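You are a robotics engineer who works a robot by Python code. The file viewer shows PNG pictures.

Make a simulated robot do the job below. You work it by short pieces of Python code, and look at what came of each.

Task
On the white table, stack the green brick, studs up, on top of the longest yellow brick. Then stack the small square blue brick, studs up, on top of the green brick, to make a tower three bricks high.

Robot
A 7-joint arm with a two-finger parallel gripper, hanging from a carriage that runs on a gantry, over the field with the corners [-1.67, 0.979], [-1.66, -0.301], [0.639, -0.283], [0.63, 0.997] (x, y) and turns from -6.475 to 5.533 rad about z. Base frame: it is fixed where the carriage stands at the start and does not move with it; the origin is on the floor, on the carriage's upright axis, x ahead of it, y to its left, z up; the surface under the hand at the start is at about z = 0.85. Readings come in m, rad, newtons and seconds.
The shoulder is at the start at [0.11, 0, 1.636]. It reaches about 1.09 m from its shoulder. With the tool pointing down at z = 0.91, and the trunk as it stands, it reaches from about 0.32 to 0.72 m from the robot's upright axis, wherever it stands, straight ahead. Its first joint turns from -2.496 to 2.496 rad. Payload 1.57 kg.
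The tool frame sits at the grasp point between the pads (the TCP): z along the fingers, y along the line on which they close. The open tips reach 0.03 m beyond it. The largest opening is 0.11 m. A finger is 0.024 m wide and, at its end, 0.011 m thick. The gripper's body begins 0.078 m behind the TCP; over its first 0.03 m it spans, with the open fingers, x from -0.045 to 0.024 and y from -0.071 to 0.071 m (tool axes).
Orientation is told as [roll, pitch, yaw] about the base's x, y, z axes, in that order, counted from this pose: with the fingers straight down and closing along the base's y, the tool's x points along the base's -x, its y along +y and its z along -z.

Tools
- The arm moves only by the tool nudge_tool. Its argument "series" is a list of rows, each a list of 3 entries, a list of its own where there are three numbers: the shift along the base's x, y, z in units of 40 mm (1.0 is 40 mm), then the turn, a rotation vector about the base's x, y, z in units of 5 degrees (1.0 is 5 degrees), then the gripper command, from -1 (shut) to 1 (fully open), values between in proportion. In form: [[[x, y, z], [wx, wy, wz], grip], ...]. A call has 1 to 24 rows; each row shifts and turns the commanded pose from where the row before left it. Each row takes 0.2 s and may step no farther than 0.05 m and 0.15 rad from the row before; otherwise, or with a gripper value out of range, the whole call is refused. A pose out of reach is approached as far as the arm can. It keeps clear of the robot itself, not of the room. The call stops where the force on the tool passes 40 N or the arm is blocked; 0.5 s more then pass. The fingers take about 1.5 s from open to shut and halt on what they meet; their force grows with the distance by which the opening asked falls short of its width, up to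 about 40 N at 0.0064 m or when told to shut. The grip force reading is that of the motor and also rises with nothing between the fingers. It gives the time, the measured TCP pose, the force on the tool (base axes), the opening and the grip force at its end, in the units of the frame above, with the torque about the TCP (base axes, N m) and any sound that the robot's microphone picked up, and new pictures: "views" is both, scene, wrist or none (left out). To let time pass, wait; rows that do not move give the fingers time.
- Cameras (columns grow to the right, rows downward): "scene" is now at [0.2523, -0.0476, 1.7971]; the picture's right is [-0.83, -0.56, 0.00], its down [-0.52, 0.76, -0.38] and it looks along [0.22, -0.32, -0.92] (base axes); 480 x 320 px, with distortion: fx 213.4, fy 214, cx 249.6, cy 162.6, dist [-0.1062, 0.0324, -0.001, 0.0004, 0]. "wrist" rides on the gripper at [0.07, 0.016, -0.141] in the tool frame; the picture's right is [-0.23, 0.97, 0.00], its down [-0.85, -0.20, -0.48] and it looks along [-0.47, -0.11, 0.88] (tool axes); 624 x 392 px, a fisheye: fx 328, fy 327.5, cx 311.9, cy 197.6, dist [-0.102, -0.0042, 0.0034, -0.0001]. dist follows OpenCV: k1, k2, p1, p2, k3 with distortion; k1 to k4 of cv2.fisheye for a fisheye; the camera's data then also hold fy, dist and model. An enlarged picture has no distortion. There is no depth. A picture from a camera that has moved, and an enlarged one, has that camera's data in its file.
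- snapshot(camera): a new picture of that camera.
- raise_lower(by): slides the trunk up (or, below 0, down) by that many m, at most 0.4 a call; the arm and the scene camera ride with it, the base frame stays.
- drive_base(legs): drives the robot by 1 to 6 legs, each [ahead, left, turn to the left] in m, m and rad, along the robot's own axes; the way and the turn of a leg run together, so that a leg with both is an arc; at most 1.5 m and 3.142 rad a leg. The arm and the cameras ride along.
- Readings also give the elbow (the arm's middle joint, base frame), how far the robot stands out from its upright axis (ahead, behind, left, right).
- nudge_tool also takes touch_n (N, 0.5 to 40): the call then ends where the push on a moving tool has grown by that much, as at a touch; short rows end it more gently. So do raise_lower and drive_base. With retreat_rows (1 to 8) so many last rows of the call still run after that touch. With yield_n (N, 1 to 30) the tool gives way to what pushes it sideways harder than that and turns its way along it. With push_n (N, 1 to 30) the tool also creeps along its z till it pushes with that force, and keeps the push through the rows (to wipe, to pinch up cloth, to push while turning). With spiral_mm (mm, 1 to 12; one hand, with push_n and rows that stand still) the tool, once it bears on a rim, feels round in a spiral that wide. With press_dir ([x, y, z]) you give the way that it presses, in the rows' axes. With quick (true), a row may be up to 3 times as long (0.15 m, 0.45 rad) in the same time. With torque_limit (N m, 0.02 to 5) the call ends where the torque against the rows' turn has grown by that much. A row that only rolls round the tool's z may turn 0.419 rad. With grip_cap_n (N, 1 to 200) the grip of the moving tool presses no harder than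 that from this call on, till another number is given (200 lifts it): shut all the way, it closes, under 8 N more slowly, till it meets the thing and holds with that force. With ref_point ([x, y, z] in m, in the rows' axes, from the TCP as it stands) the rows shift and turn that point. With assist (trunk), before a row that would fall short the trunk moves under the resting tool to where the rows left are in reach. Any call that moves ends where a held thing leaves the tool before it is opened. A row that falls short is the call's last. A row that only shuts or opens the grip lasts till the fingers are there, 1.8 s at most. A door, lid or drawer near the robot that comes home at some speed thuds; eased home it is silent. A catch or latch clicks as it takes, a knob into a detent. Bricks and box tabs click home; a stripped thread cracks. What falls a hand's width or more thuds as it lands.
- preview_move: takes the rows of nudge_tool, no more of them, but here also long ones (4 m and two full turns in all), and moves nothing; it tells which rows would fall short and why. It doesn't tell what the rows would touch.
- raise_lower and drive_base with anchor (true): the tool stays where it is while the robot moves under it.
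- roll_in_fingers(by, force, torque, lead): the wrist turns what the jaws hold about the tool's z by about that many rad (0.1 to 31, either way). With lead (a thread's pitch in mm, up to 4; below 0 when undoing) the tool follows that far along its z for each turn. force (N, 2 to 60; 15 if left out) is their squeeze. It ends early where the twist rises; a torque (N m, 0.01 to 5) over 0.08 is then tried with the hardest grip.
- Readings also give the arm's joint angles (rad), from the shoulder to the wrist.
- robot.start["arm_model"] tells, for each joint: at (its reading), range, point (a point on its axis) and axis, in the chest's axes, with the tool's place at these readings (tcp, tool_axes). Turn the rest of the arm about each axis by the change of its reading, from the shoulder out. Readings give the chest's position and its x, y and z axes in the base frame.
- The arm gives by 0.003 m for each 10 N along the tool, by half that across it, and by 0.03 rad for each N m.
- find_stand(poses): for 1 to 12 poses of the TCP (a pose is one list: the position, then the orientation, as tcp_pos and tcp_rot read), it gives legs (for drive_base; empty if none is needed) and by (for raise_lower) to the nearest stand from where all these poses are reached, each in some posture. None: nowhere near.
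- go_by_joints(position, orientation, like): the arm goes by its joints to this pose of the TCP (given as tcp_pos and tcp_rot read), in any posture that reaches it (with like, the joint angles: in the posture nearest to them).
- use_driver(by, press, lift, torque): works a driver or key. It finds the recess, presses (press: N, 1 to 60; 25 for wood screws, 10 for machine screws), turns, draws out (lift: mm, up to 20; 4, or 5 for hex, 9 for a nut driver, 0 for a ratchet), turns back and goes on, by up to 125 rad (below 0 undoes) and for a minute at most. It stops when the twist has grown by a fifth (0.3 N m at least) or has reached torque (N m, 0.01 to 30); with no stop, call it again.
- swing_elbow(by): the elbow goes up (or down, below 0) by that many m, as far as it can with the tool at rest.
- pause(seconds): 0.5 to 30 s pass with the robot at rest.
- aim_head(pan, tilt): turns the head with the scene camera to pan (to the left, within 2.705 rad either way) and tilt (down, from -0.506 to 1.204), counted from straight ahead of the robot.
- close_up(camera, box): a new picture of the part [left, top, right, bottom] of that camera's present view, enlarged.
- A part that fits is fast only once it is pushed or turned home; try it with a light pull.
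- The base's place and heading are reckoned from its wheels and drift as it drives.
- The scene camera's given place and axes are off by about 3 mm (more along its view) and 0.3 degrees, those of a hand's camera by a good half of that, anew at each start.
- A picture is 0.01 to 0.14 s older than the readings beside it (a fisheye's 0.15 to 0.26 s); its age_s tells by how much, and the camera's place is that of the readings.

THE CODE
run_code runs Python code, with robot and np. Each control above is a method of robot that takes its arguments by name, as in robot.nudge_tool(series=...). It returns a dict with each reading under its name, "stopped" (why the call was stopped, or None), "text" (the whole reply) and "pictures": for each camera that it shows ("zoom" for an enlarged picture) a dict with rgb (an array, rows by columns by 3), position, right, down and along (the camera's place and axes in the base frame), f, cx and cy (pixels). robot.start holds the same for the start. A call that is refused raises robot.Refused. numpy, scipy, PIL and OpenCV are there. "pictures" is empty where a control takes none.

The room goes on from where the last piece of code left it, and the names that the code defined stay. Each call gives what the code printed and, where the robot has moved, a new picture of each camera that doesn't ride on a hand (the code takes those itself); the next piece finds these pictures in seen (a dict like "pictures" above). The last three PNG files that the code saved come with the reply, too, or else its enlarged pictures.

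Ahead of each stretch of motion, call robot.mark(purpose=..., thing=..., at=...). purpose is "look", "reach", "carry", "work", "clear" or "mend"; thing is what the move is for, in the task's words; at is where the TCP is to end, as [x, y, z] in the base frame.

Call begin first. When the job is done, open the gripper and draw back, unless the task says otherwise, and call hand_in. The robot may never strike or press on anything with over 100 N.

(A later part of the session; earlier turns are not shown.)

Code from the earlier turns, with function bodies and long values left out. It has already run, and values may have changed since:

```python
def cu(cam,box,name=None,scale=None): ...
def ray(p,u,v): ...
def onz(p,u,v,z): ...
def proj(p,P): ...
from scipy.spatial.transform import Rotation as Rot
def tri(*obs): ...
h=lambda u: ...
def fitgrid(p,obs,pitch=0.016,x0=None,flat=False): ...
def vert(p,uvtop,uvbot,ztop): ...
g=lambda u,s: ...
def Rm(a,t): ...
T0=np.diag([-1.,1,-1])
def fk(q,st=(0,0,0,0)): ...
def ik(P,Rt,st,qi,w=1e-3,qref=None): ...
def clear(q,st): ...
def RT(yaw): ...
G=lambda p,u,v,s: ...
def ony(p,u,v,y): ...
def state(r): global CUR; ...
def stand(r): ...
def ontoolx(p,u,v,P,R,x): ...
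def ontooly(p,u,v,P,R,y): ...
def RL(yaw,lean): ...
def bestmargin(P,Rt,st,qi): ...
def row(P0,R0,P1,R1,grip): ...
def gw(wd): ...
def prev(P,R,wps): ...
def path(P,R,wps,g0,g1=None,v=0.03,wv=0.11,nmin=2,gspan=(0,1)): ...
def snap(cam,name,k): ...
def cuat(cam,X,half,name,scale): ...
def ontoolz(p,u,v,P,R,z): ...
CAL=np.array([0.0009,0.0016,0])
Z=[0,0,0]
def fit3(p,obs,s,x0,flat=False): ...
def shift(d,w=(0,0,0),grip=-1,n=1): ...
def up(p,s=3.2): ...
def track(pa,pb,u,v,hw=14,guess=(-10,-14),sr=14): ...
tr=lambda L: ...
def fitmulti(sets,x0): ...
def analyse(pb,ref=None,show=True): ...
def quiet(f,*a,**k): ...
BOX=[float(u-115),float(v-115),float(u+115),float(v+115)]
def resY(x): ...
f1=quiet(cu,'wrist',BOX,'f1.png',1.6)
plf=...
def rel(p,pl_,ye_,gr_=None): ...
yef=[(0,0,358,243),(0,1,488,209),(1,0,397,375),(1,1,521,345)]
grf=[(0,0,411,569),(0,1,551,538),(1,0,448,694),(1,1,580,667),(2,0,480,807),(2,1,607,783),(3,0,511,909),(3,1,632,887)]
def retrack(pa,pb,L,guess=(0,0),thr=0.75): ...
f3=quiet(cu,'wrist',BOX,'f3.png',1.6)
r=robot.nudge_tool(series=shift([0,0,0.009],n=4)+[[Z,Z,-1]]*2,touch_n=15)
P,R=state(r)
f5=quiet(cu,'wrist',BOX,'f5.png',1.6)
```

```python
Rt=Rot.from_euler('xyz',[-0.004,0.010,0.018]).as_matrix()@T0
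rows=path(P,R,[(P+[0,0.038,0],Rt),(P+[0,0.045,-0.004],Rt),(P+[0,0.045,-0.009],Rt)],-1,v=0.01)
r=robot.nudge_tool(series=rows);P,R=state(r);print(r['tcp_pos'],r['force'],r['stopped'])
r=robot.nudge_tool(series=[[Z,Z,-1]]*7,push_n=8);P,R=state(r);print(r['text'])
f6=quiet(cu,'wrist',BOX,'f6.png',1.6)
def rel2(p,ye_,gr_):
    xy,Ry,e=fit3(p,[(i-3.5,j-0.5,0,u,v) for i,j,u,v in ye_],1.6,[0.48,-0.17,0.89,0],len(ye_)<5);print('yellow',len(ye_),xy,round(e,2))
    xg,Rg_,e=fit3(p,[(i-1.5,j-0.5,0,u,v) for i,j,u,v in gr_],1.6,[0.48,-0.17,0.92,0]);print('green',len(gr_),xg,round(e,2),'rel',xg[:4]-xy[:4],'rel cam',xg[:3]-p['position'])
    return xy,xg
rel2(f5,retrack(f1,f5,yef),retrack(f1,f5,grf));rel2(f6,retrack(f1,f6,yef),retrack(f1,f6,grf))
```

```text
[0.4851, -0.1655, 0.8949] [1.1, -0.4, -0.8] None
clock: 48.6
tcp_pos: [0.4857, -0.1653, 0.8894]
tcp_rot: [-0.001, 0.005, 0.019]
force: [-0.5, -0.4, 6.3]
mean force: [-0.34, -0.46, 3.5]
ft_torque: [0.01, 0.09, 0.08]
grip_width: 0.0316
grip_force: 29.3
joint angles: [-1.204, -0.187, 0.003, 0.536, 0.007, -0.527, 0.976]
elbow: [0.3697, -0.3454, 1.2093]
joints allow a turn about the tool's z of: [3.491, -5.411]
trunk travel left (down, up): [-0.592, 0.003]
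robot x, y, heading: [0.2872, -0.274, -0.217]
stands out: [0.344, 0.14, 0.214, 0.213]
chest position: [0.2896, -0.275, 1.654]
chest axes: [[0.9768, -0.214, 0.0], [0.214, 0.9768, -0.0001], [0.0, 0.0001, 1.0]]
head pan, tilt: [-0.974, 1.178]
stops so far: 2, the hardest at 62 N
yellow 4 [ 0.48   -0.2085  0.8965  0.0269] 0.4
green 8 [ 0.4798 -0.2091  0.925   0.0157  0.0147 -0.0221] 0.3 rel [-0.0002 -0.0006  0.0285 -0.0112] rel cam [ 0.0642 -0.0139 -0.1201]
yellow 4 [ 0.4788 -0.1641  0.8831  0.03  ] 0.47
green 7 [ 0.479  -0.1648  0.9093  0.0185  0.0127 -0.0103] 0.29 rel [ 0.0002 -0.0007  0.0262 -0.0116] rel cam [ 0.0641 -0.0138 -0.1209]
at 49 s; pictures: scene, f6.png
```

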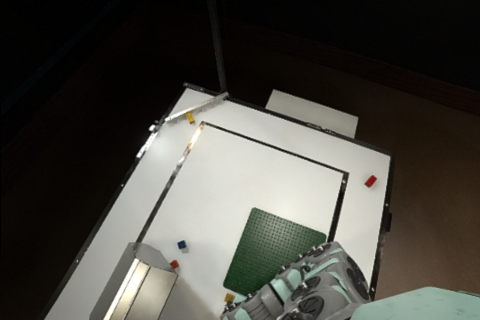

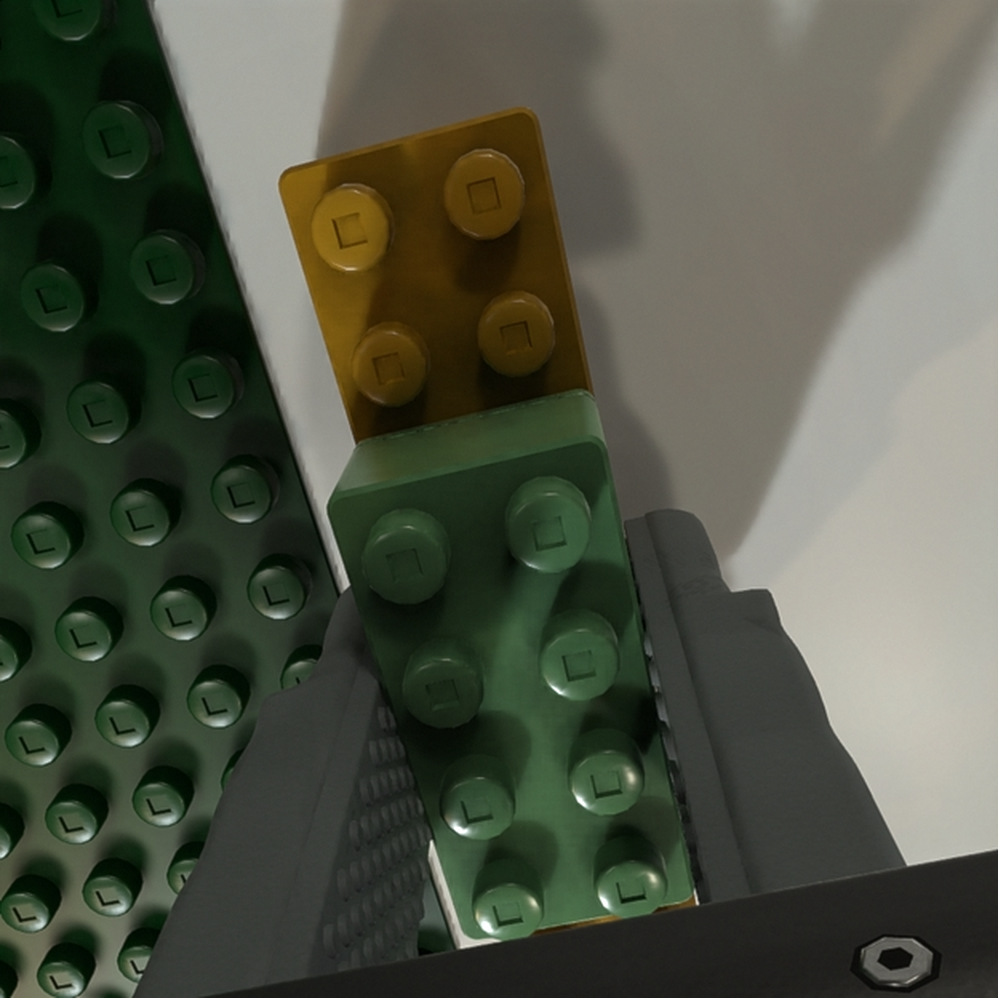

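```python
for k in range(2):
    r=robot.pause(seconds=0.5);P,R=state(r);print(r['clock'],r['tcp_pos'],r['tcp_rot'],r['force'],r['mean force'],r['ft_torque'],r['grip_width'],r['grip_force'],[l for l in r['text'].split('\n') if 'sound' in l or 'heard' in l])
    f7=quiet(cu,'wrist',BOX,'f7.png',1.6)
    rel2(f7,retrack(f1,f7,yef),retrack(f1,f7,grf))
f8=quiet(cu,'scene',[205,278,265,318],'f8.png',2.5)
```

```text
49.1 [0.4857, -0.1653, 0.8894] [-0.001, 0.005, 0.019] [-0.9, -2.2, 7.5] [-1.01, -1.07, 6.98] [0.06, -0.03, 0.03] 0.0316 29.2 []
yellow 4 [ 0.4788 -0.1641  0.883   0.0293] 0.41
green 7 [ 0.479  -0.1647  0.9095  0.0181  0.0135 -0.0104] 0.29 rel [ 0.0001 -0.0006  0.0265 -0.0113] rel cam [ 0.0641 -0.0138 -0.1208]
49.6 [0.4857, -0.1653, 0.8894] [-0.001, 0.005, 0.017] [-0.9, -0.4, 7.0] [-1.02, -1.11, 6.6] [0.04, 0.07, 0.06] 0.0316 29.3 []
yellow 4 [ 0.4789 -0.1641  0.883   0.0292] 0.41
green 7 [ 0.4791 -0.1647  0.9094  0.0183  0.013  -0.0102] 0.29 rel [ 0.0002 -0.0006  0.0264 -0.011 ] rel cam [ 0.0641 -0.0138 -0.1209]
at 50 s; pictures: scene, f7.png, f8.png
```

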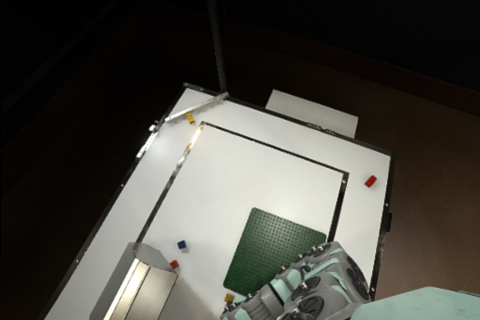

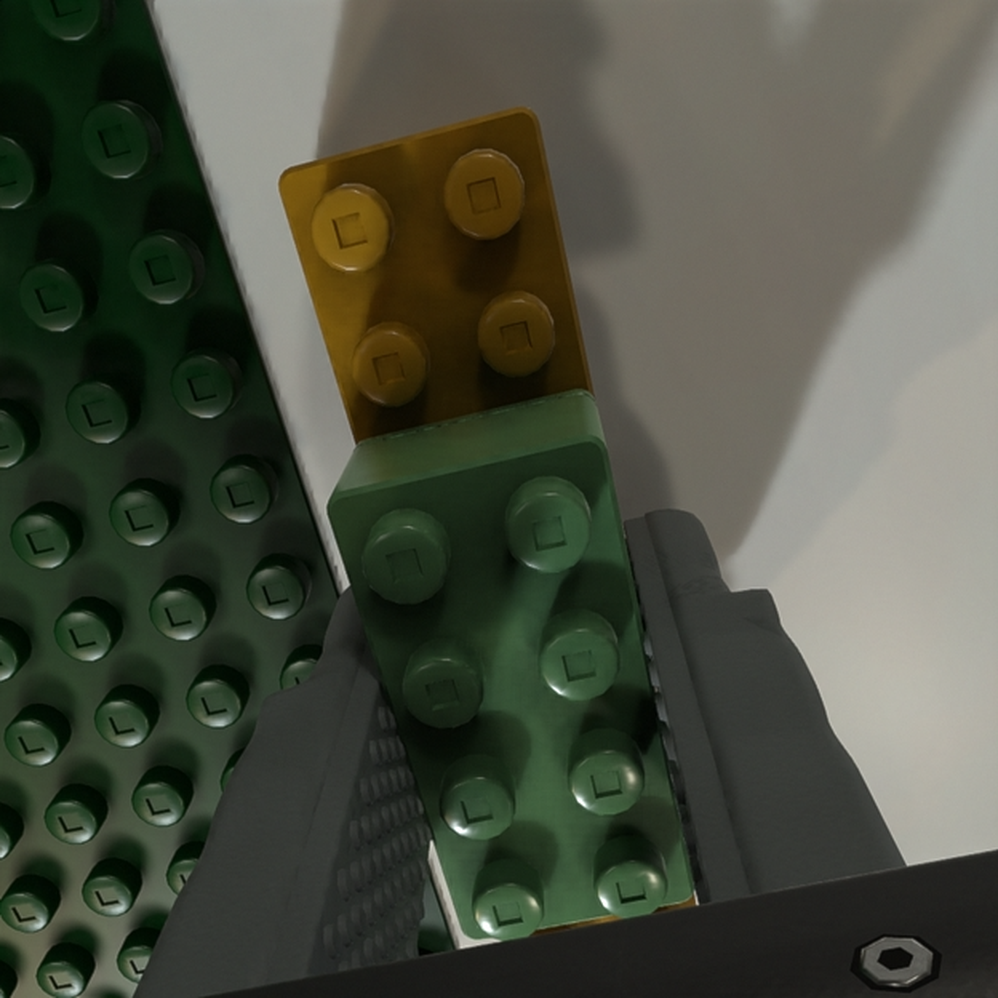

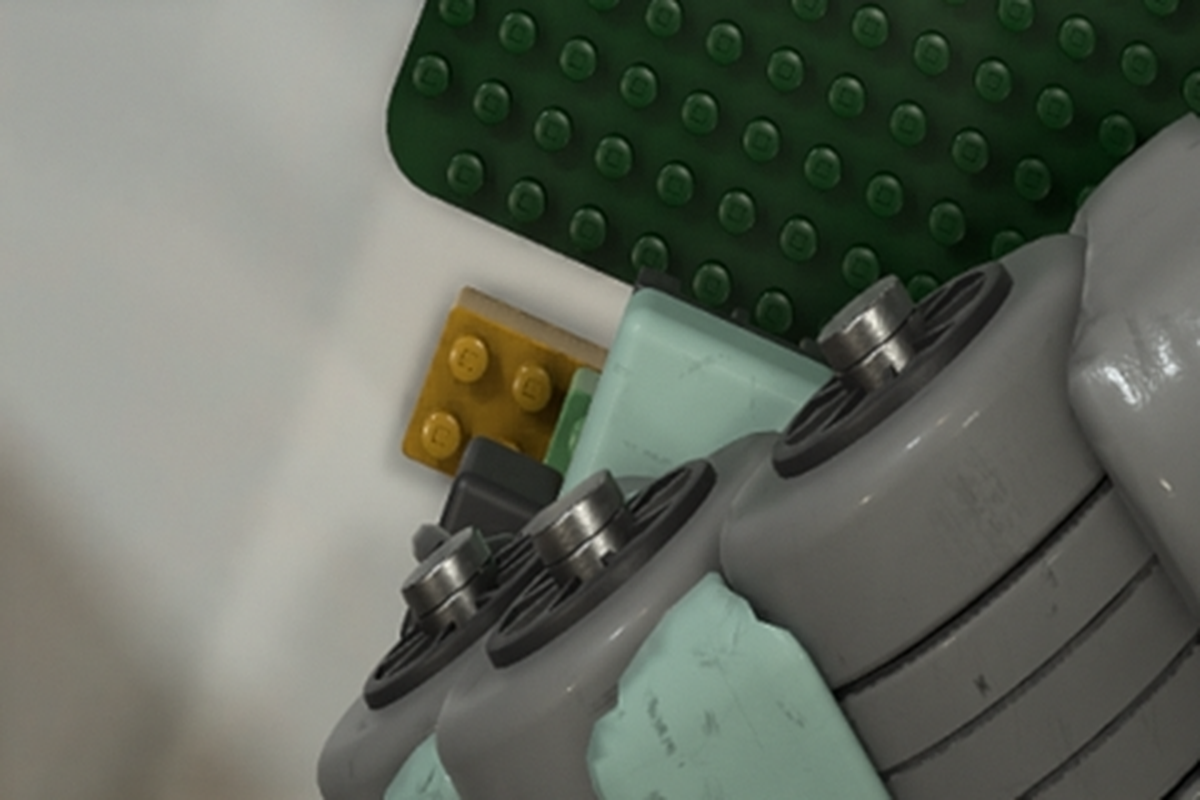

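```python
robot.mark(purpose='mend',thing='green brick',at=[0.4845,-0.1655,0.9155])
rows=shift([0,0,0.0015],grip=gw(0.038))+[[Z,Z,gw(0.038)]]*3+shift([-0.0015,0,0.0265],grip=gw(0.038),n=4)+[[Z,Z,gw(0.038)]]
r=robot.nudge_tool(series=rows);P,R=state(r);print(r['tcp_pos'],r['tcp_rot'],r['force'],r['stopped'])
g1=quiet(cu,'wrist',BOX,'g1.png',1.6)
```

```text
[0.4848, -0.1677, 0.9134] [-0.001, 0.005, 0.017] [-0.8, 0.1, -0.2] None
at 52 s; pictures: scene, g1.png
```

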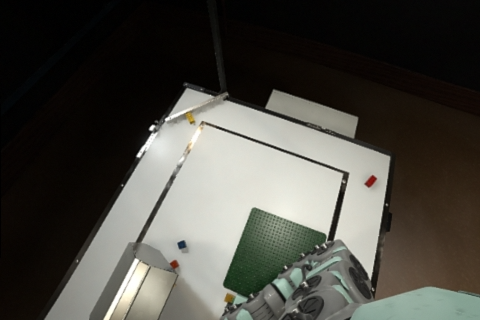

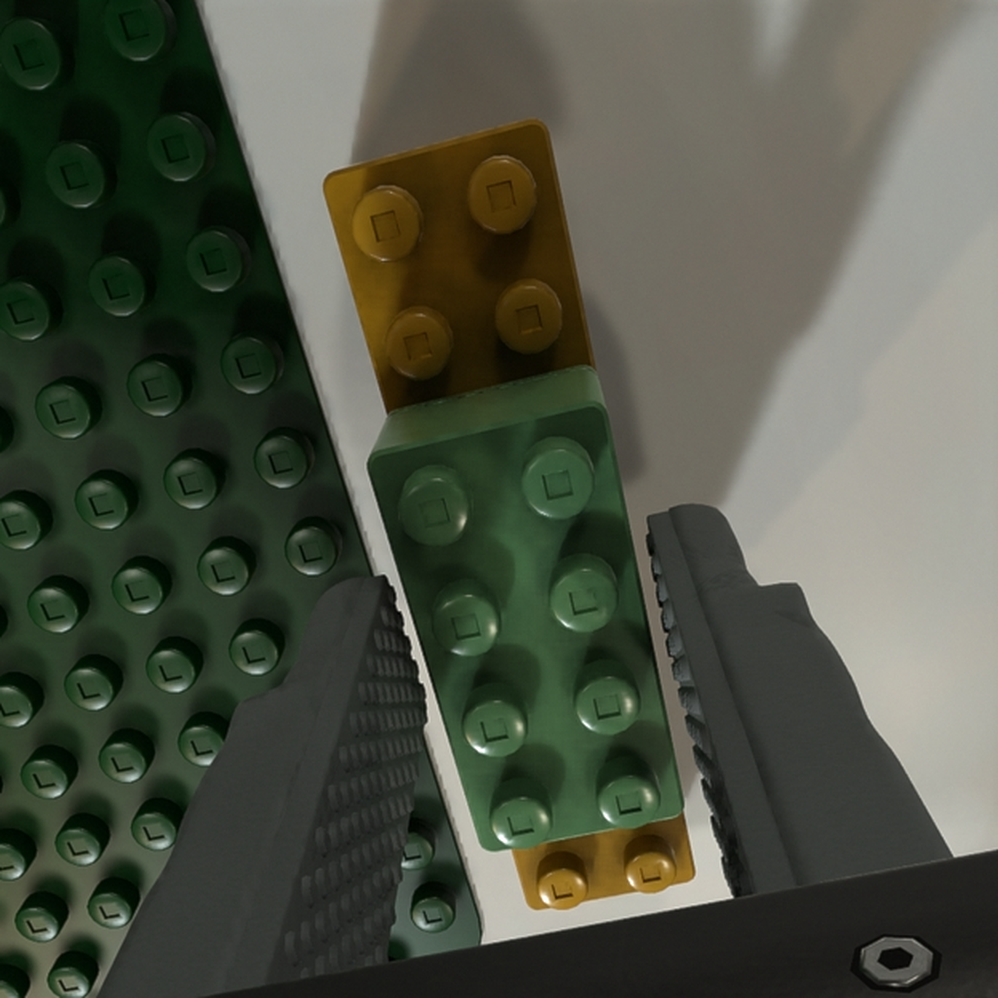

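```python
yeg=[(0,0,385,226),(0,1,499,196),(1,0,417,346),(1,1,527,319),(7,0,561,890),(7,1,650,873)]
grg=[(0,0,433,511),(0,1,557,484),(1,0,465,626),(1,1,582,601),(2,0,493,729),(2,1,606,706),(3,0,520,823),(3,1,628,802)]
xy,xg=rel2(g1,yeg,grg)
d=xg[:3]-g1['position']-np.array([0.0685,-0.0135,-0.1468]);print(d)
assert np.abs(d).max()<0.006
r=robot.nudge_tool(series=shift(d,grip=gw(0.038))+[[Z,Z,-1]]*2,grip_cap_n=200);P,R=state(r);print(r['tcp_pos'],r['force'],r['grip_width'],r['grip_force'],r['stopped'])
robot.mark(purpose='work',thing='green brick onto the longest yellow brick',at=(P-[0,0,0.0025]).tolist())
r=robot.nudge_tool(series=[[Z,Z,-1]]*7,push_n=14);P,R=state(r);print(r['text'])
g2=quiet(cu,'wrist',BOX,'g2.png',1.6);rel2(g2,retrack(g1,g2,yeg),retrack(g1,g2,grg))
```

```text
yellow 6 [ 0.4802 -0.1644  0.8822  0.0169 -0.0005 -0.0103] 0.2
green 8 [ 0.4799 -0.1644  0.9101  0.0152  0.0086  0.0064] 0.24 rel [-0.0003  0.0001  0.0279 -0.0018] rel cam [ 0.0655 -0.0126 -0.1436]
[-0.003   0.0009  0.0032]
[0.4796, -0.1647, 0.9181] [0.5, -0.1, 1.1] 0.0308 40.0 None
clock: 54.3
tcp_pos: [0.4795, -0.1643, 0.9144]
tcp_rot: [-0.003, 0.006, 0.017]
force: [-2.3, -3.3, 16.7]
mean force: [-1.36, -1.56, 10.22]
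ft_torque: [-0.12, 0.09, 0.01]
grip_width: 0.0308
grip_force: 39.7
joint angles: [-1.227, -0.197, -0.01, 0.567, -0.016, -0.56, 0.983]
elbow: [0.3655, -0.3467, 1.2198]
joints allow a turn about the tool's z of: [3.142, -5.061]
trunk travel left (down, up): [-0.592, 0.003]
robot x, y, heading: [0.2872, -0.274, -0.217]
stands out: [0.344, 0.14, 0.214, 0.22]
chest position: [0.2896, -0.2751, 1.6541]
chest axes: [[0.9768, -0.214, 0.0], [0.214, 0.9768, -0.0002], [0.0, 0.0002, 1.0]]
head pan, tilt: [-0.974, 1.178]
stops so far: 2, the hardest at 62 N
yellow 3 [ 0.4802 -0.1635  0.8831  0.0146] 0.13
green 6 [ 0.48   -0.1635  0.9073  0.0167  0.0118  0.0072] 0.25 rel [-0.0001 -0.0001  0.0242  0.0021] rel cam [ 0.069  -0.014  -0.1484]
at 54 s; pictures: scene, g2.png
```

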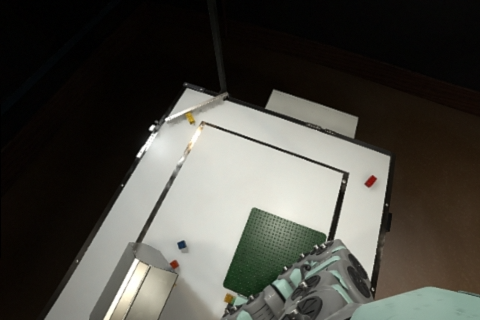

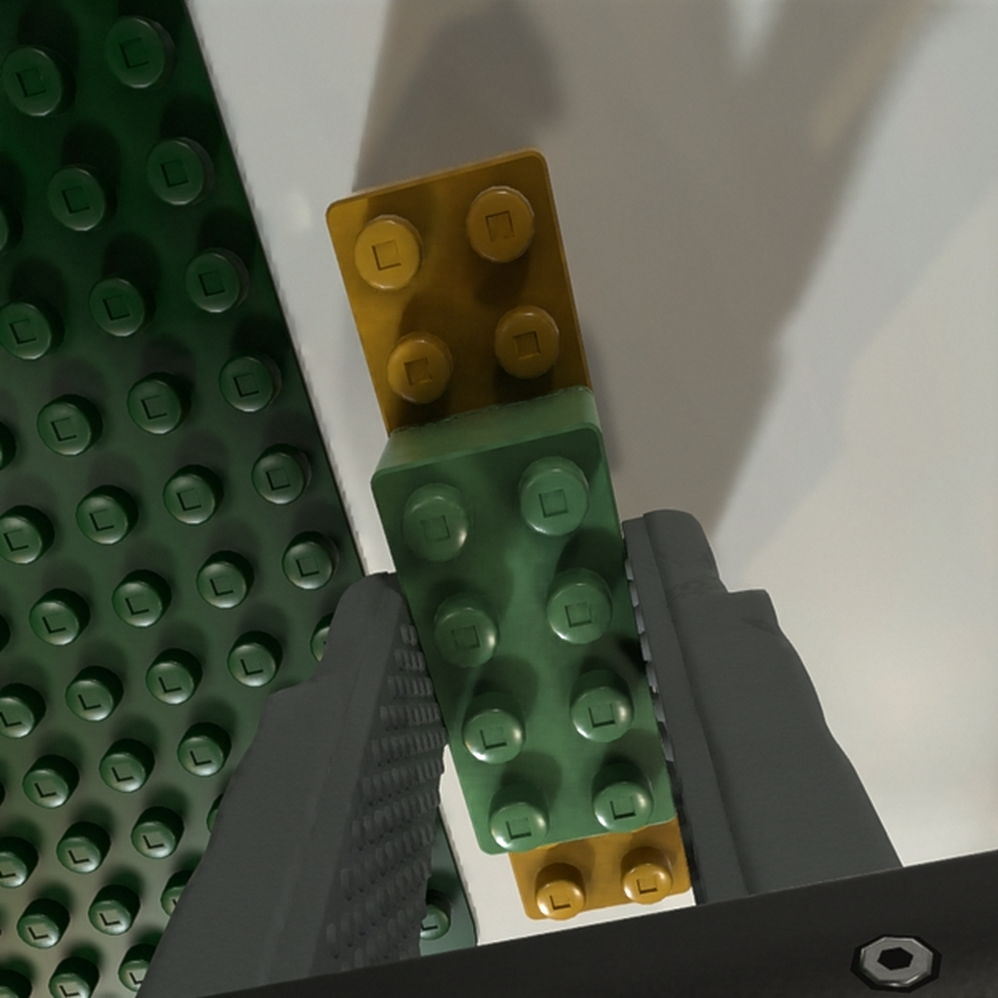

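```python
yeg2=[(0,0,386,254),(0,1,499,224),(1,0,416,371),(1,1,526,344),(7,0,558,900),(7,1,647,883)]
grg2=[(0,0,433,528),(0,1,552,502),(1,0,464,637),(1,1,578,613),(2,0,492,737),(2,1,600,714),(3,0,518,827),(3,1,622,807)]
rel2(g2,yeg2,grg2)
r=robot.nudge_tool(series=[[Z,Z,-1]]*6,push_n=27);P,R=state(r);print(r['text'])
g3=quiet(cu,'wrist',BOX,'g3.png',1.6);rel2(g3,retrack(g2,g3,yeg2),retrack(g2,g3,grg2))
```

```text
yellow 6 [ 0.4801 -0.1635  0.8834  0.0153 -0.0172  0.0083] 0.38
green 8 [ 0.48   -0.1636  0.9073  0.0181  0.0057  0.0048] 0.21 rel [-0.     -0.0001  0.0239  0.0027] rel cam [ 0.069  -0.0141 -0.1484]
clock: 55.7
tcp_pos: [0.4795, -0.1643, 0.9144]
tcp_rot: [-0.004, 0.003, 0.015]
force: [-3.9, -3.7, 25.1]
mean force: [-3.39, -3.91, 25.14]
ft_torque: [-0.15, 0.06, 0.0]
grip_width: 0.0308
grip_force: 39.8
joint angles: [-1.227, -0.197, -0.01, 0.567, -0.017, -0.56, 0.981]
elbow: [0.3627, -0.3452, 1.2176]
joints allow a turn about the tool's z of: [3.142, -5.236]
trunk travel left (down, up): [-0.592, 0.003]
robot x, y, heading: [0.2872, -0.274, -0.217]
stands out: [0.344, 0.14, 0.214, 0.22]
chest position: [0.2896, -0.2752, 1.6539]
chest axes: [[0.9768, -0.214, 0.0001], [0.214, 0.9768, -0.0003], [0.0, 0.0003, 1.0]]
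head pan, tilt: [-0.974, 1.178]
stops so far: 2, the hardest at 62 N
yellow 6 [ 0.48   -0.1635  0.8834  0.0152 -0.0181  0.0087] 0.38
green 8 [ 0.48   -0.1636  0.9073  0.0179  0.0049  0.0052] 0.21 rel [-0.     -0.0001  0.0239  0.0027] rel cam [ 0.069  -0.0142 -0.1484]
at 56 s; pictures: scene, g3.png
```

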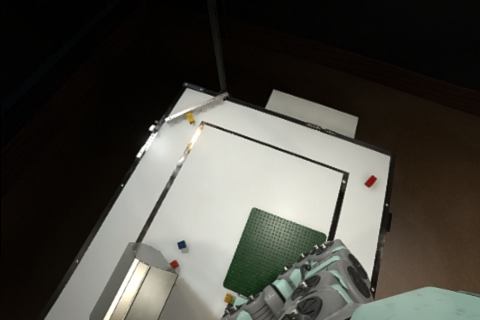

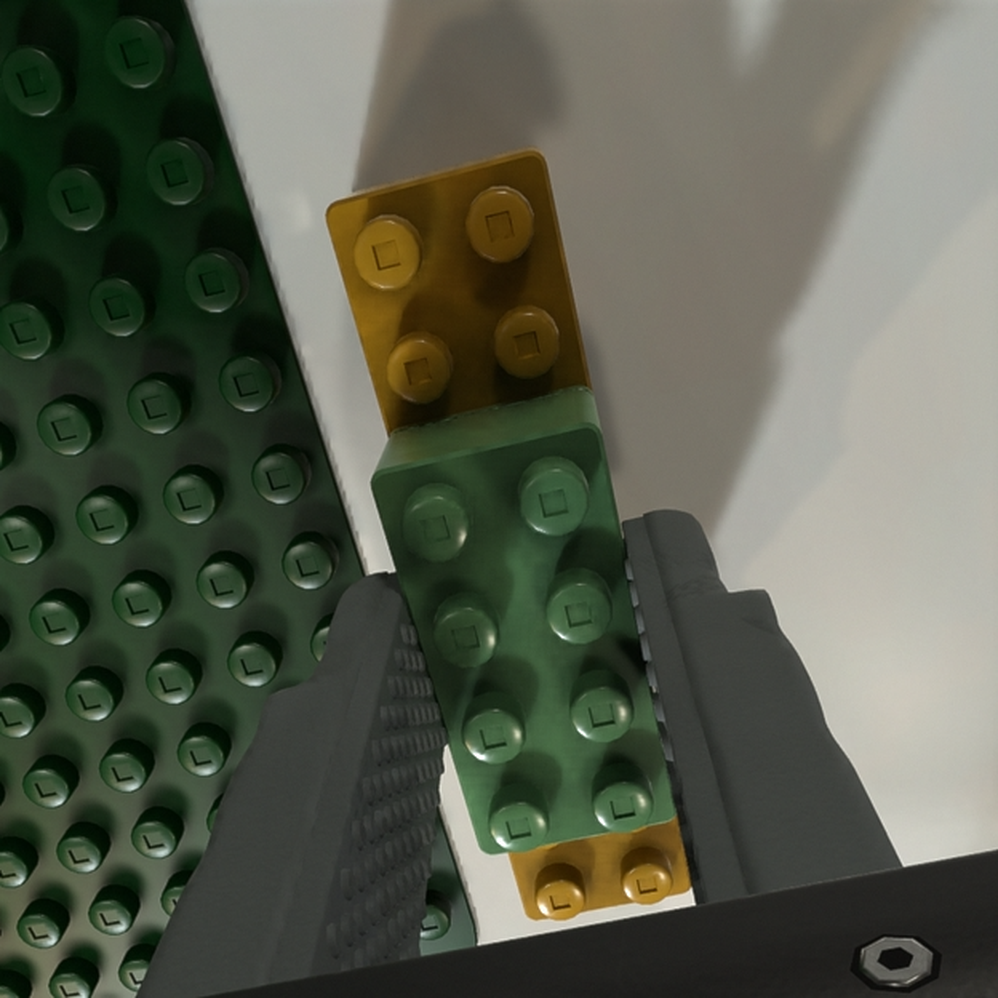

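```python
robot.mark(purpose='work',thing='green brick on the longest yellow brick',at=[0.4795,-0.1643,0.9144])
r=robot.nudge_tool(series=shift([0,0,0.0135],n=4)+[[Z,Z,-1]]*2);P,R=state(r);print(r['tcp_pos'],r['tcp_rot'],r['mean force'],r['stopped'])
g4=quiet(cu,'wrist',BOX,'g4.png',1.6);rel2(g4,retrack(g2,g4,yeg2),retrack(g2,g4,grg2))
```

```text
[0.4795, -0.1658, 0.9195] [0.0, 0.002, 0.015] [0.12, -0.13, -0.41] None
yellow 6 [ 0.4794 -0.1638  0.8878  0.0173 -0.0148  0.0067] 0.38
green 8 [ 0.4793 -0.1639  0.9117  0.0201  0.0081  0.0032] 0.21 rel [-0.0001 -0.0001  0.0239  0.0027] rel cam [ 0.0693 -0.0136 -0.1483]
at 57 s; pictures: scene, g4.png
```

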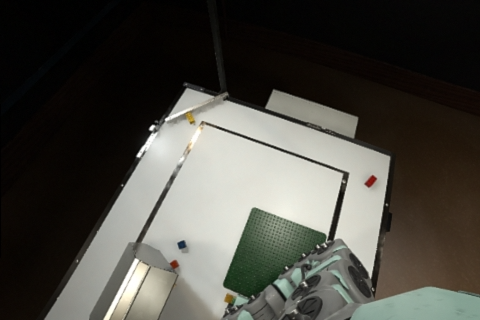

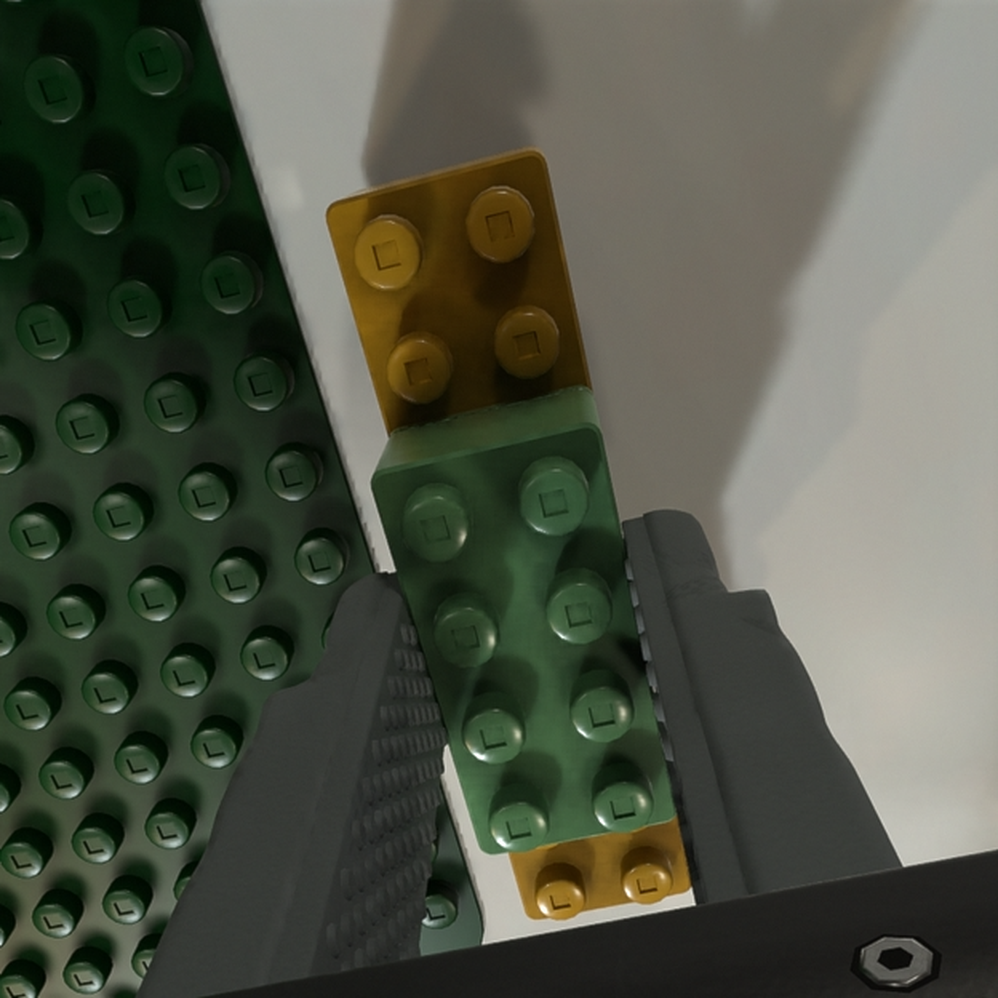

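```python
r=robot.nudge_tool(series=shift([0,0,-0.0056],n=3));P,R=state(r);print(r['tcp_pos'],r['force'],r['stopped'])
robot.mark(purpose='clear',thing='green brick',at=[0.481,-0.165,0.947])
r=robot.nudge_tool(series=[[Z,Z,gw(0.05)]]+shift([0,0,0.006],grip=gw(0.05))+shift([0.002,0,0.028],grip=gw(0.05),n=2));P,R=state(r);print(r['tcp_pos'],r['force'],r['grip_width'],r['stopped'])
assert P[2]>0.942 and r['grip_width']>0.045
LEAN=0.19
Rb=RL(0.777,LEAN)
def blue_tcp(c,yaw):
    T=np.array(c,float)-RL(yaw,0)@CAL-0.021*np.sin(LEAN)*np.array([np.cos(yaw),np.sin(yaw),0]);T[2]=0.889;return T
Tb=blue_tcp([0.8168,-0.2839,0],0.777);pre=Tb-0.042*Rb[:,2];print(Tb,pre)
robot.mark(purpose='reach',thing='small square blue brick',at=Tb.tolist())
rows=path(P,R,[([0.59,-0.27,0.958],RL(0.3,0.08)),([0.72,-0.32,0.953],RL(0.65,LEAN)),(pre,Rb)],gw(0.05),gw(0.054),v=0.032)+[[Z,Z,gw(0.054)]]
pv=robot.preview_move(series=rows)['text'];print(len(rows),pv);assert 'every row' in pv
r=robot.nudge_tool(series=rows);P,R=state(r);print(r['text'])
print('clear',clear(np.array(r['joint angles']),stand(r)))
wr5=snap('wrist','wrist5.png',2)
h1=cuat('wrist',[0.8168,-0.2839,0.875],55,'h1.png',1.6)
h2=cuat('scene',[0.79,-0.28,1.05],40,'h2.png',2.5)
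```

```text
[0.4799, -0.1637, 0.9149] [0.1, 0.6, 0.8] None
[0.4816, -0.1675, 0.9478] [0.2, 0.7, 0.5] 0.0499 None
[ 0.8157 -0.2872  0.889 ] [ 0.8101 -0.2928  0.9302]
15 every row is in reach
clock: 63.2
tcp_pos: [0.8113, -0.2892, 0.9285]
tcp_rot: [-0.001, -0.19, 0.772]
force: [-0.2, -0.1, -0.4]
ft_torque: [-0.01, 0.04, 0.02]
grip_width: 0.0528
grip_force: 0.1
joint angles: [-0.51, 0.007, 0.311, 0.389, 0.71, -0.471, -0.496]
elbow: [0.5663, -0.3901, 1.2383]
joints allow a turn about the tool's z of: [4.538, -2.618]
trunk travel left (down, up): [-0.592, 0.003]
robot x, y, heading: [0.2872, -0.274, -0.217]
stands out: [0.563, 0.14, 0.137, 0.146]
chest position: [0.29, -0.277, 1.6536]
chest axes: [[0.9768, -0.214, 0.0001], [0.214, 0.9768, 0.0], [-0.0001, 0.0, 1.0]]
head pan, tilt: [-0.974, 1.178]
stops so far: 2, the hardest at 62 N
clear 0.10689122559488655
h1.png (624, 624, 3) {'position': array([ 0.7301, -0.3442,  1.0535]), 'right': array([-0.5199,  0.8532,  0.0429]), 'down': array([0.6764, 0.3806, 0.6305]), 'along': array([ 0.5216,  0.3568, -0.775 ]), 'f': np.float64(1753.2), 'cx': np.float64(323.7), 'cy': np.float64(590.7), 'age_s': np.float64(0.23)}
h2.png (320, 480, 3) {'position': array([ 0.5259, -0.3764,  1.8999]), 'right': array([-0.9281, -0.3724, -0.0001]), 'down': array([-0.344 ,  0.8574, -0.3829]), 'along': array([ 0.1427, -0.3553, -0.9238]), 'f': np.float64(769.7), 'cx': np.float64(523.9), 'cy': np.float64(-157.3), 'age_s': np.float64(0.072)}
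at 63 s; pictures: scene, wrist5.png, h1.png, h2.png
```

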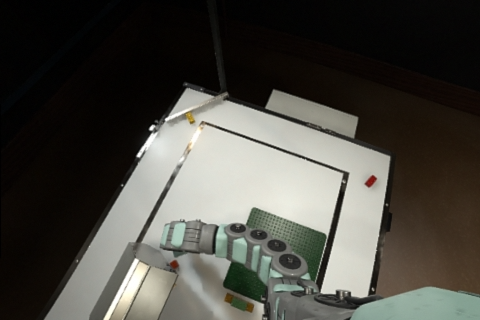

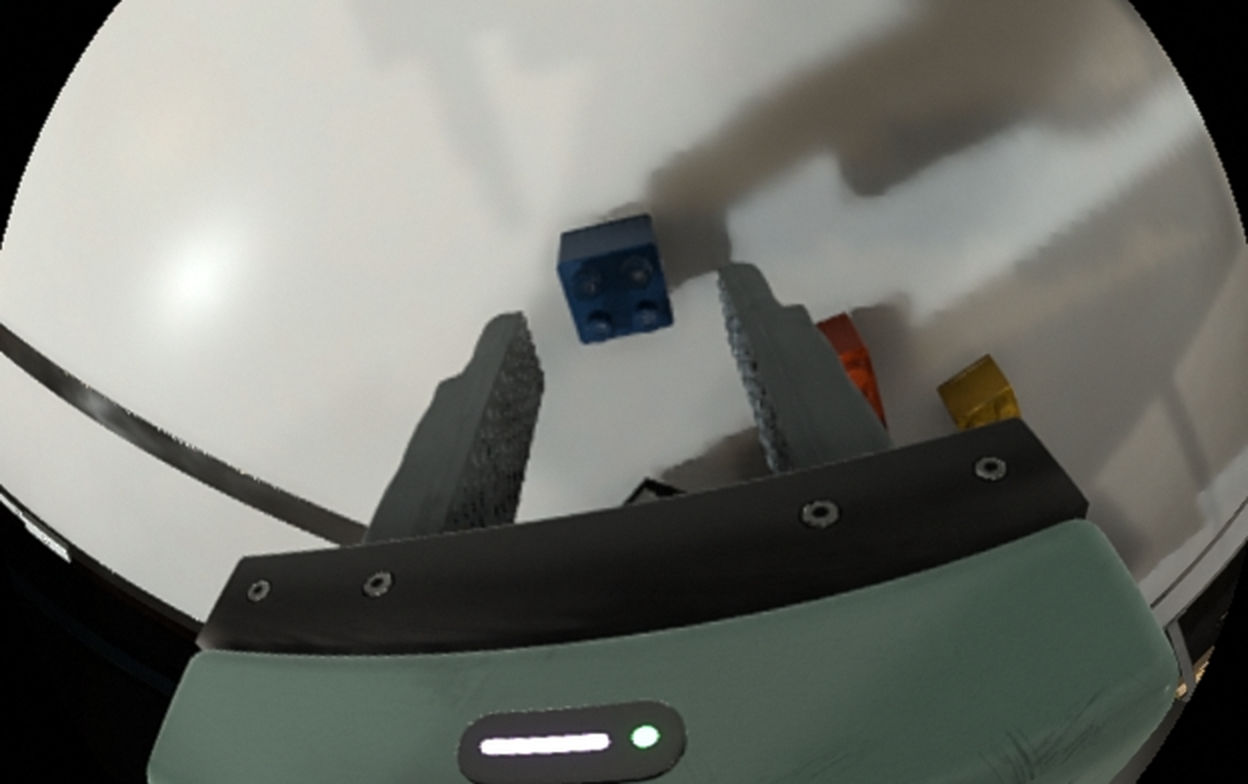

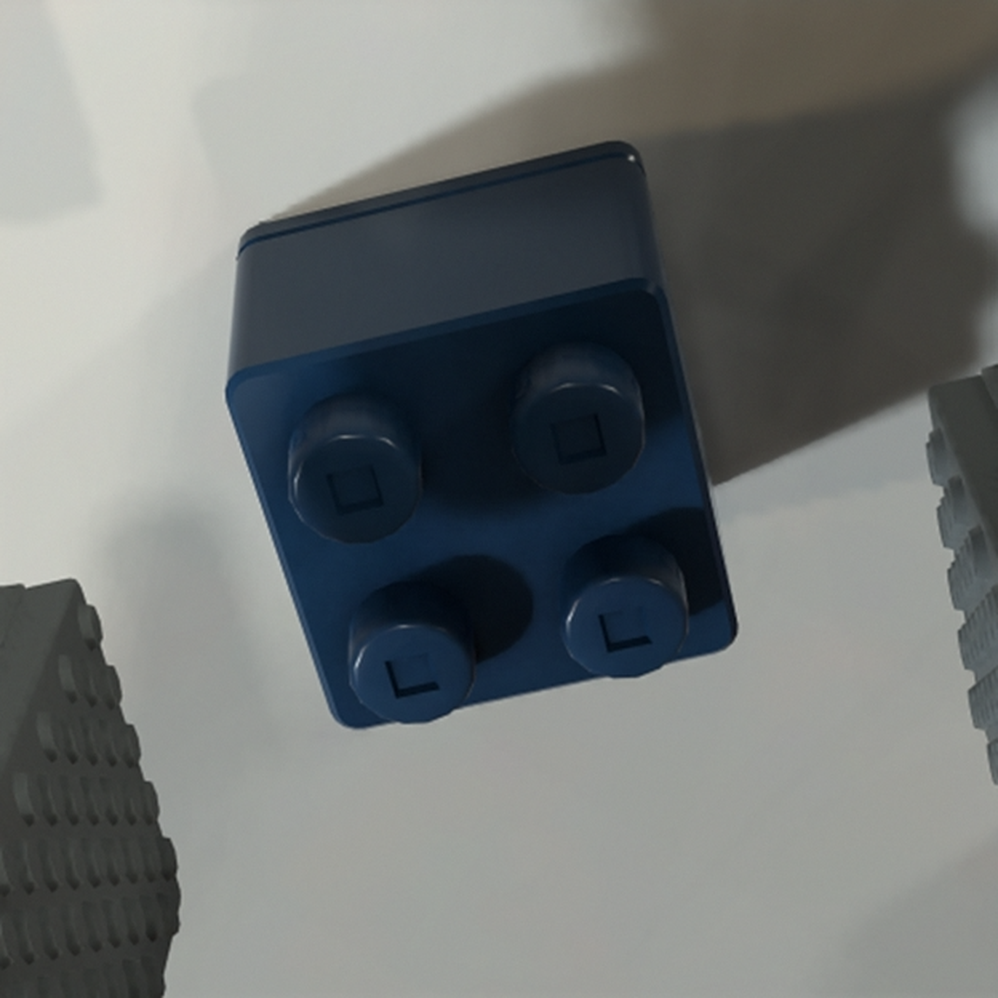

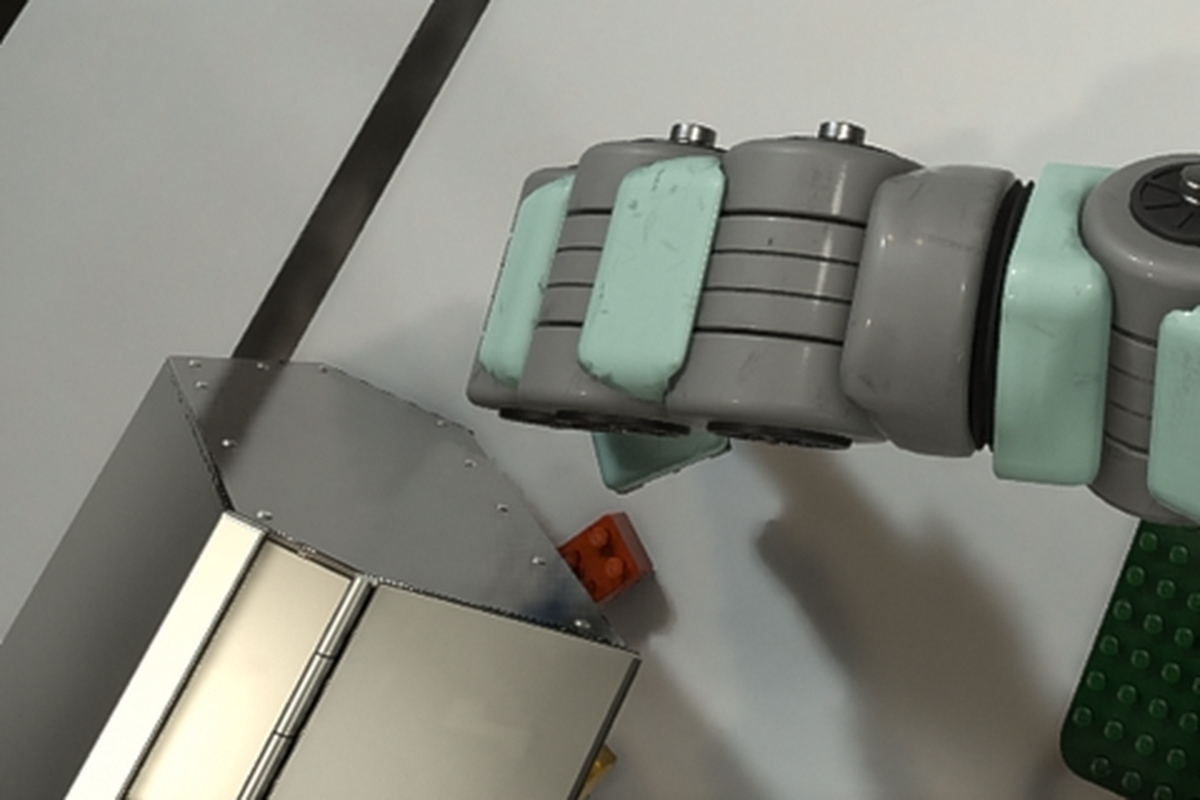

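```python
ob=[(i-0.5,j-0.5,0,u,v) for i,j,u,v in [(0,0,354,489),(0,1,578,438),(1,0,412,675),(1,1,625,629)]]
xb,_,e=fit3(h1,ob,1.6,[0.82,-0.28,0.88,0.8],True);print('blue',xb,e)
c=np.mean([onz(*G(h1,u,v,1.6),0.8825) for i,j,z,u,v in ob],0);print(c)
Tb=blue_tcp(c,0.777);print(Tb)
assert np.linalg.norm(Tb-[0.8157,-0.2872,0.889])<0.006
robot.mark(purpose='reach',thing='small square blue brick',at=Tb.tolist())
r=robot.nudge_tool(series=path(P,R,[(Tb,RL(0.777,LEAN))],gw(0.054),gw(0.048),v=0.014,gspan=(0.5,1))+[[Z,Z,gw(0.048)]]);P,R=state(r);print(r['tcp_pos'],r['tcp_rot'],r['force'],r['stopped'])
h3=cuat('wrist',[0.8168,-0.2839,0.875],65,'h3.png',1.6)
```

```text
blue [ 0.8166 -0.285   0.8816  0.7756] 0.21538017340612592
[ 0.8161 -0.2853  0.8825]
[ 0.815  -0.2886  0.889 ]
[0.8134, -0.2888, 0.8911] [0.001, -0.19, 0.785] [-0.2, 0.4, -0.3] None
h3.png (624, 624, 3) {'position': array([ 0.7349, -0.3444,  1.0152]), 'right': array([-0.5297,  0.8471,  0.044 ]), 'down': array([0.6723, 0.3878, 0.6305]), 'along': array([ 0.517 ,  0.3635, -0.7749]), 'f': np.float64(1500.6), 'cx': np.float64(296.0), 'cy': np.float64(404.1), 'age_s': np.float64(0.248)}
at 65 s; pictures: scene, h3.png
```

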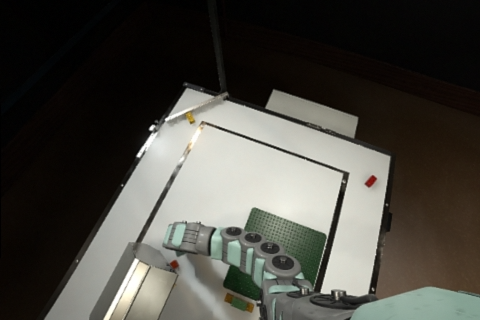

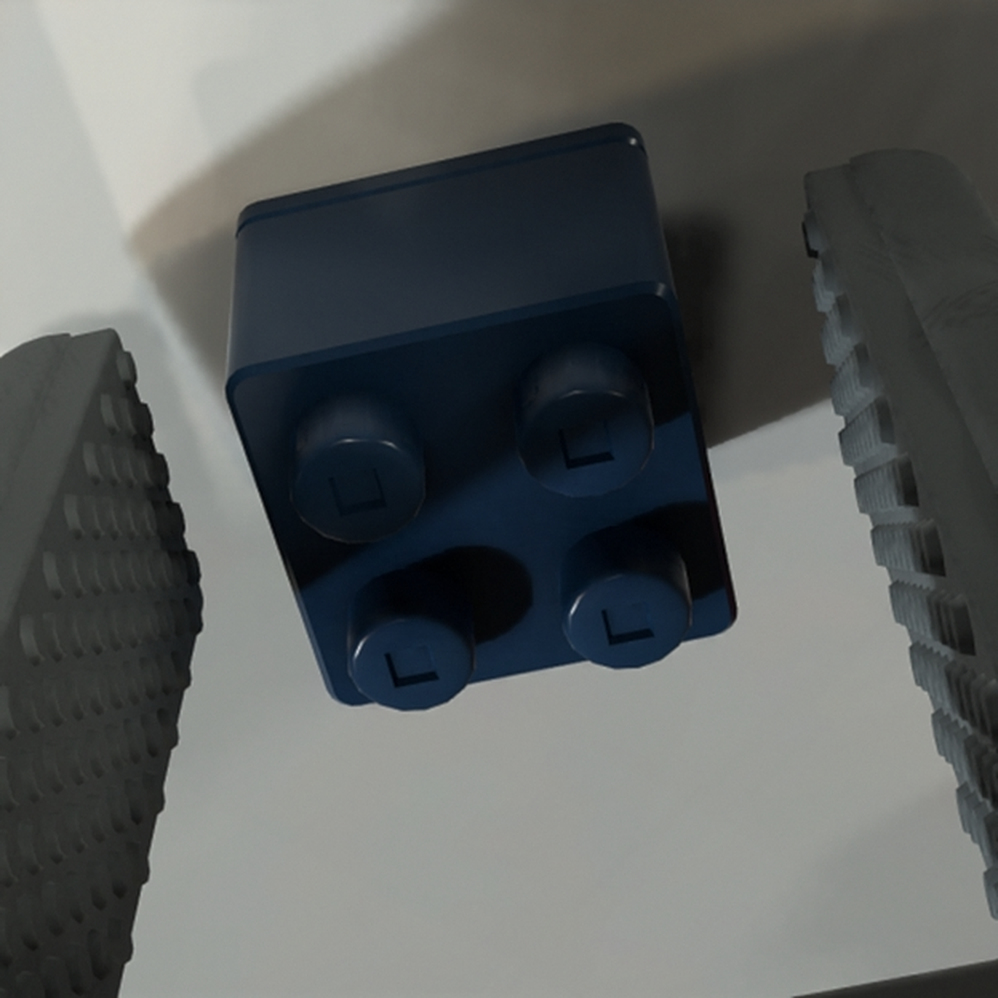

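```python
ob=[(i-0.5,j-0.5,0,u,v) for i,j,u,v in [(0,0,357,490),(0,1,585,444),(1,0,412,667),(1,1,628,624)]]
xb,_,e=fit3(h3,ob,1.6,[0.82,-0.28,0.88,0.8],True);print('blue',xb,e,R.T@(xb[:3]-P))
r=robot.nudge_tool(series=[[Z,Z,-1]]);P,R=state(r);print(r['tcp_pos'],r['tcp_rot'],r['force'],r['grip_width'],r['grip_force'],r['stopped'])
assert 0.027<r['grip_width']<0.034
Pbg,Rbg=P,R
T=np.array([0.480-0.0035,-0.1645,0.951])
robot.mark(purpose='carry',thing='small square blue brick',at=[0.4765,-0.1645,0.9395])
rows=path(P,R,[(P+[-0.008,-0.008,0.032],RL(0.777,LEAN)),([0.73,-0.32,0.957],RL(0.62,LEAN)),([0.60,-0.272,0.96],RL(0.25,LEAN)),([0.50,-0.185,0.958],RL(0.04,LEAN)),(T,RL(0.017,LEAN))],-1,v=0.03)+[[Z,Z,-1]]*2
pv=robot.preview_move(series=rows)['text'];print(len(rows),pv);assert 'every row' in pv
r=robot.nudge_tool(series=rows);P,R=state(r);print(r['text'])
i1=cuat('wrist',[0.475,-0.164,0.905],105,'i1.png',1.6)
```

```text
blue [ 0.8169 -0.2843  0.881   0.7772] 0.5482982776156583 [-0.0036  0.0007  0.0109]
[0.814, -0.289, 0.8914] [0.001, -0.192, 0.785] [1.1, 0.2, 0.6] 0.0309 40.3 None
18 every row is in reach
clock: 69.5
tcp_pos: [0.4764, -0.1674, 0.9509]
tcp_rot: [-0.003, -0.194, 0.01]
force: [0.9, 0.1, 0.4]
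mean force: [-0.2, 0.19, -0.34]
ft_torque: [-0.02, 0.0, 0.0]
grip_width: 0.0309
grip_force: 39.9
joint angles: [-1.67, -0.23, -0.045, 0.611, -0.264, -0.571, 1.342]
elbow: [0.3752, -0.3763, 1.2339]
joints allow a turn about the tool's z of: [2.618, -5.236]
trunk travel left (down, up): [-0.592, 0.003]
robot x, y, heading: [0.2872, -0.274, -0.217]
stands out: [0.344, 0.14, 0.204, 0.243]
chest position: [0.2893, -0.2769, 1.6538]
chest axes: [[0.9768, -0.214, 0.0], [0.214, 0.9768, 0.0], [0.0, 0.0, 1.0]]
head pan, tilt: [-0.974, 1.178]
stops so far: 2, the hardest at 62 N
i1.png (624, 624, 3) {'position': array([ 0.3809, -0.1512,  1.0745]), 'right': array([0.2142, 0.9759, 0.0415]), 'down': array([ 0.7487, -0.1913,  0.6347]), 'along': array([ 0.6274, -0.1048, -0.7716]), 'f': np.float64(813.8), 'cx': np.float64(308.2), 'cy': np.float64(494.4), 'age_s': np.float64(0.243)}
at 69 s; pictures: scene, i1.png
```

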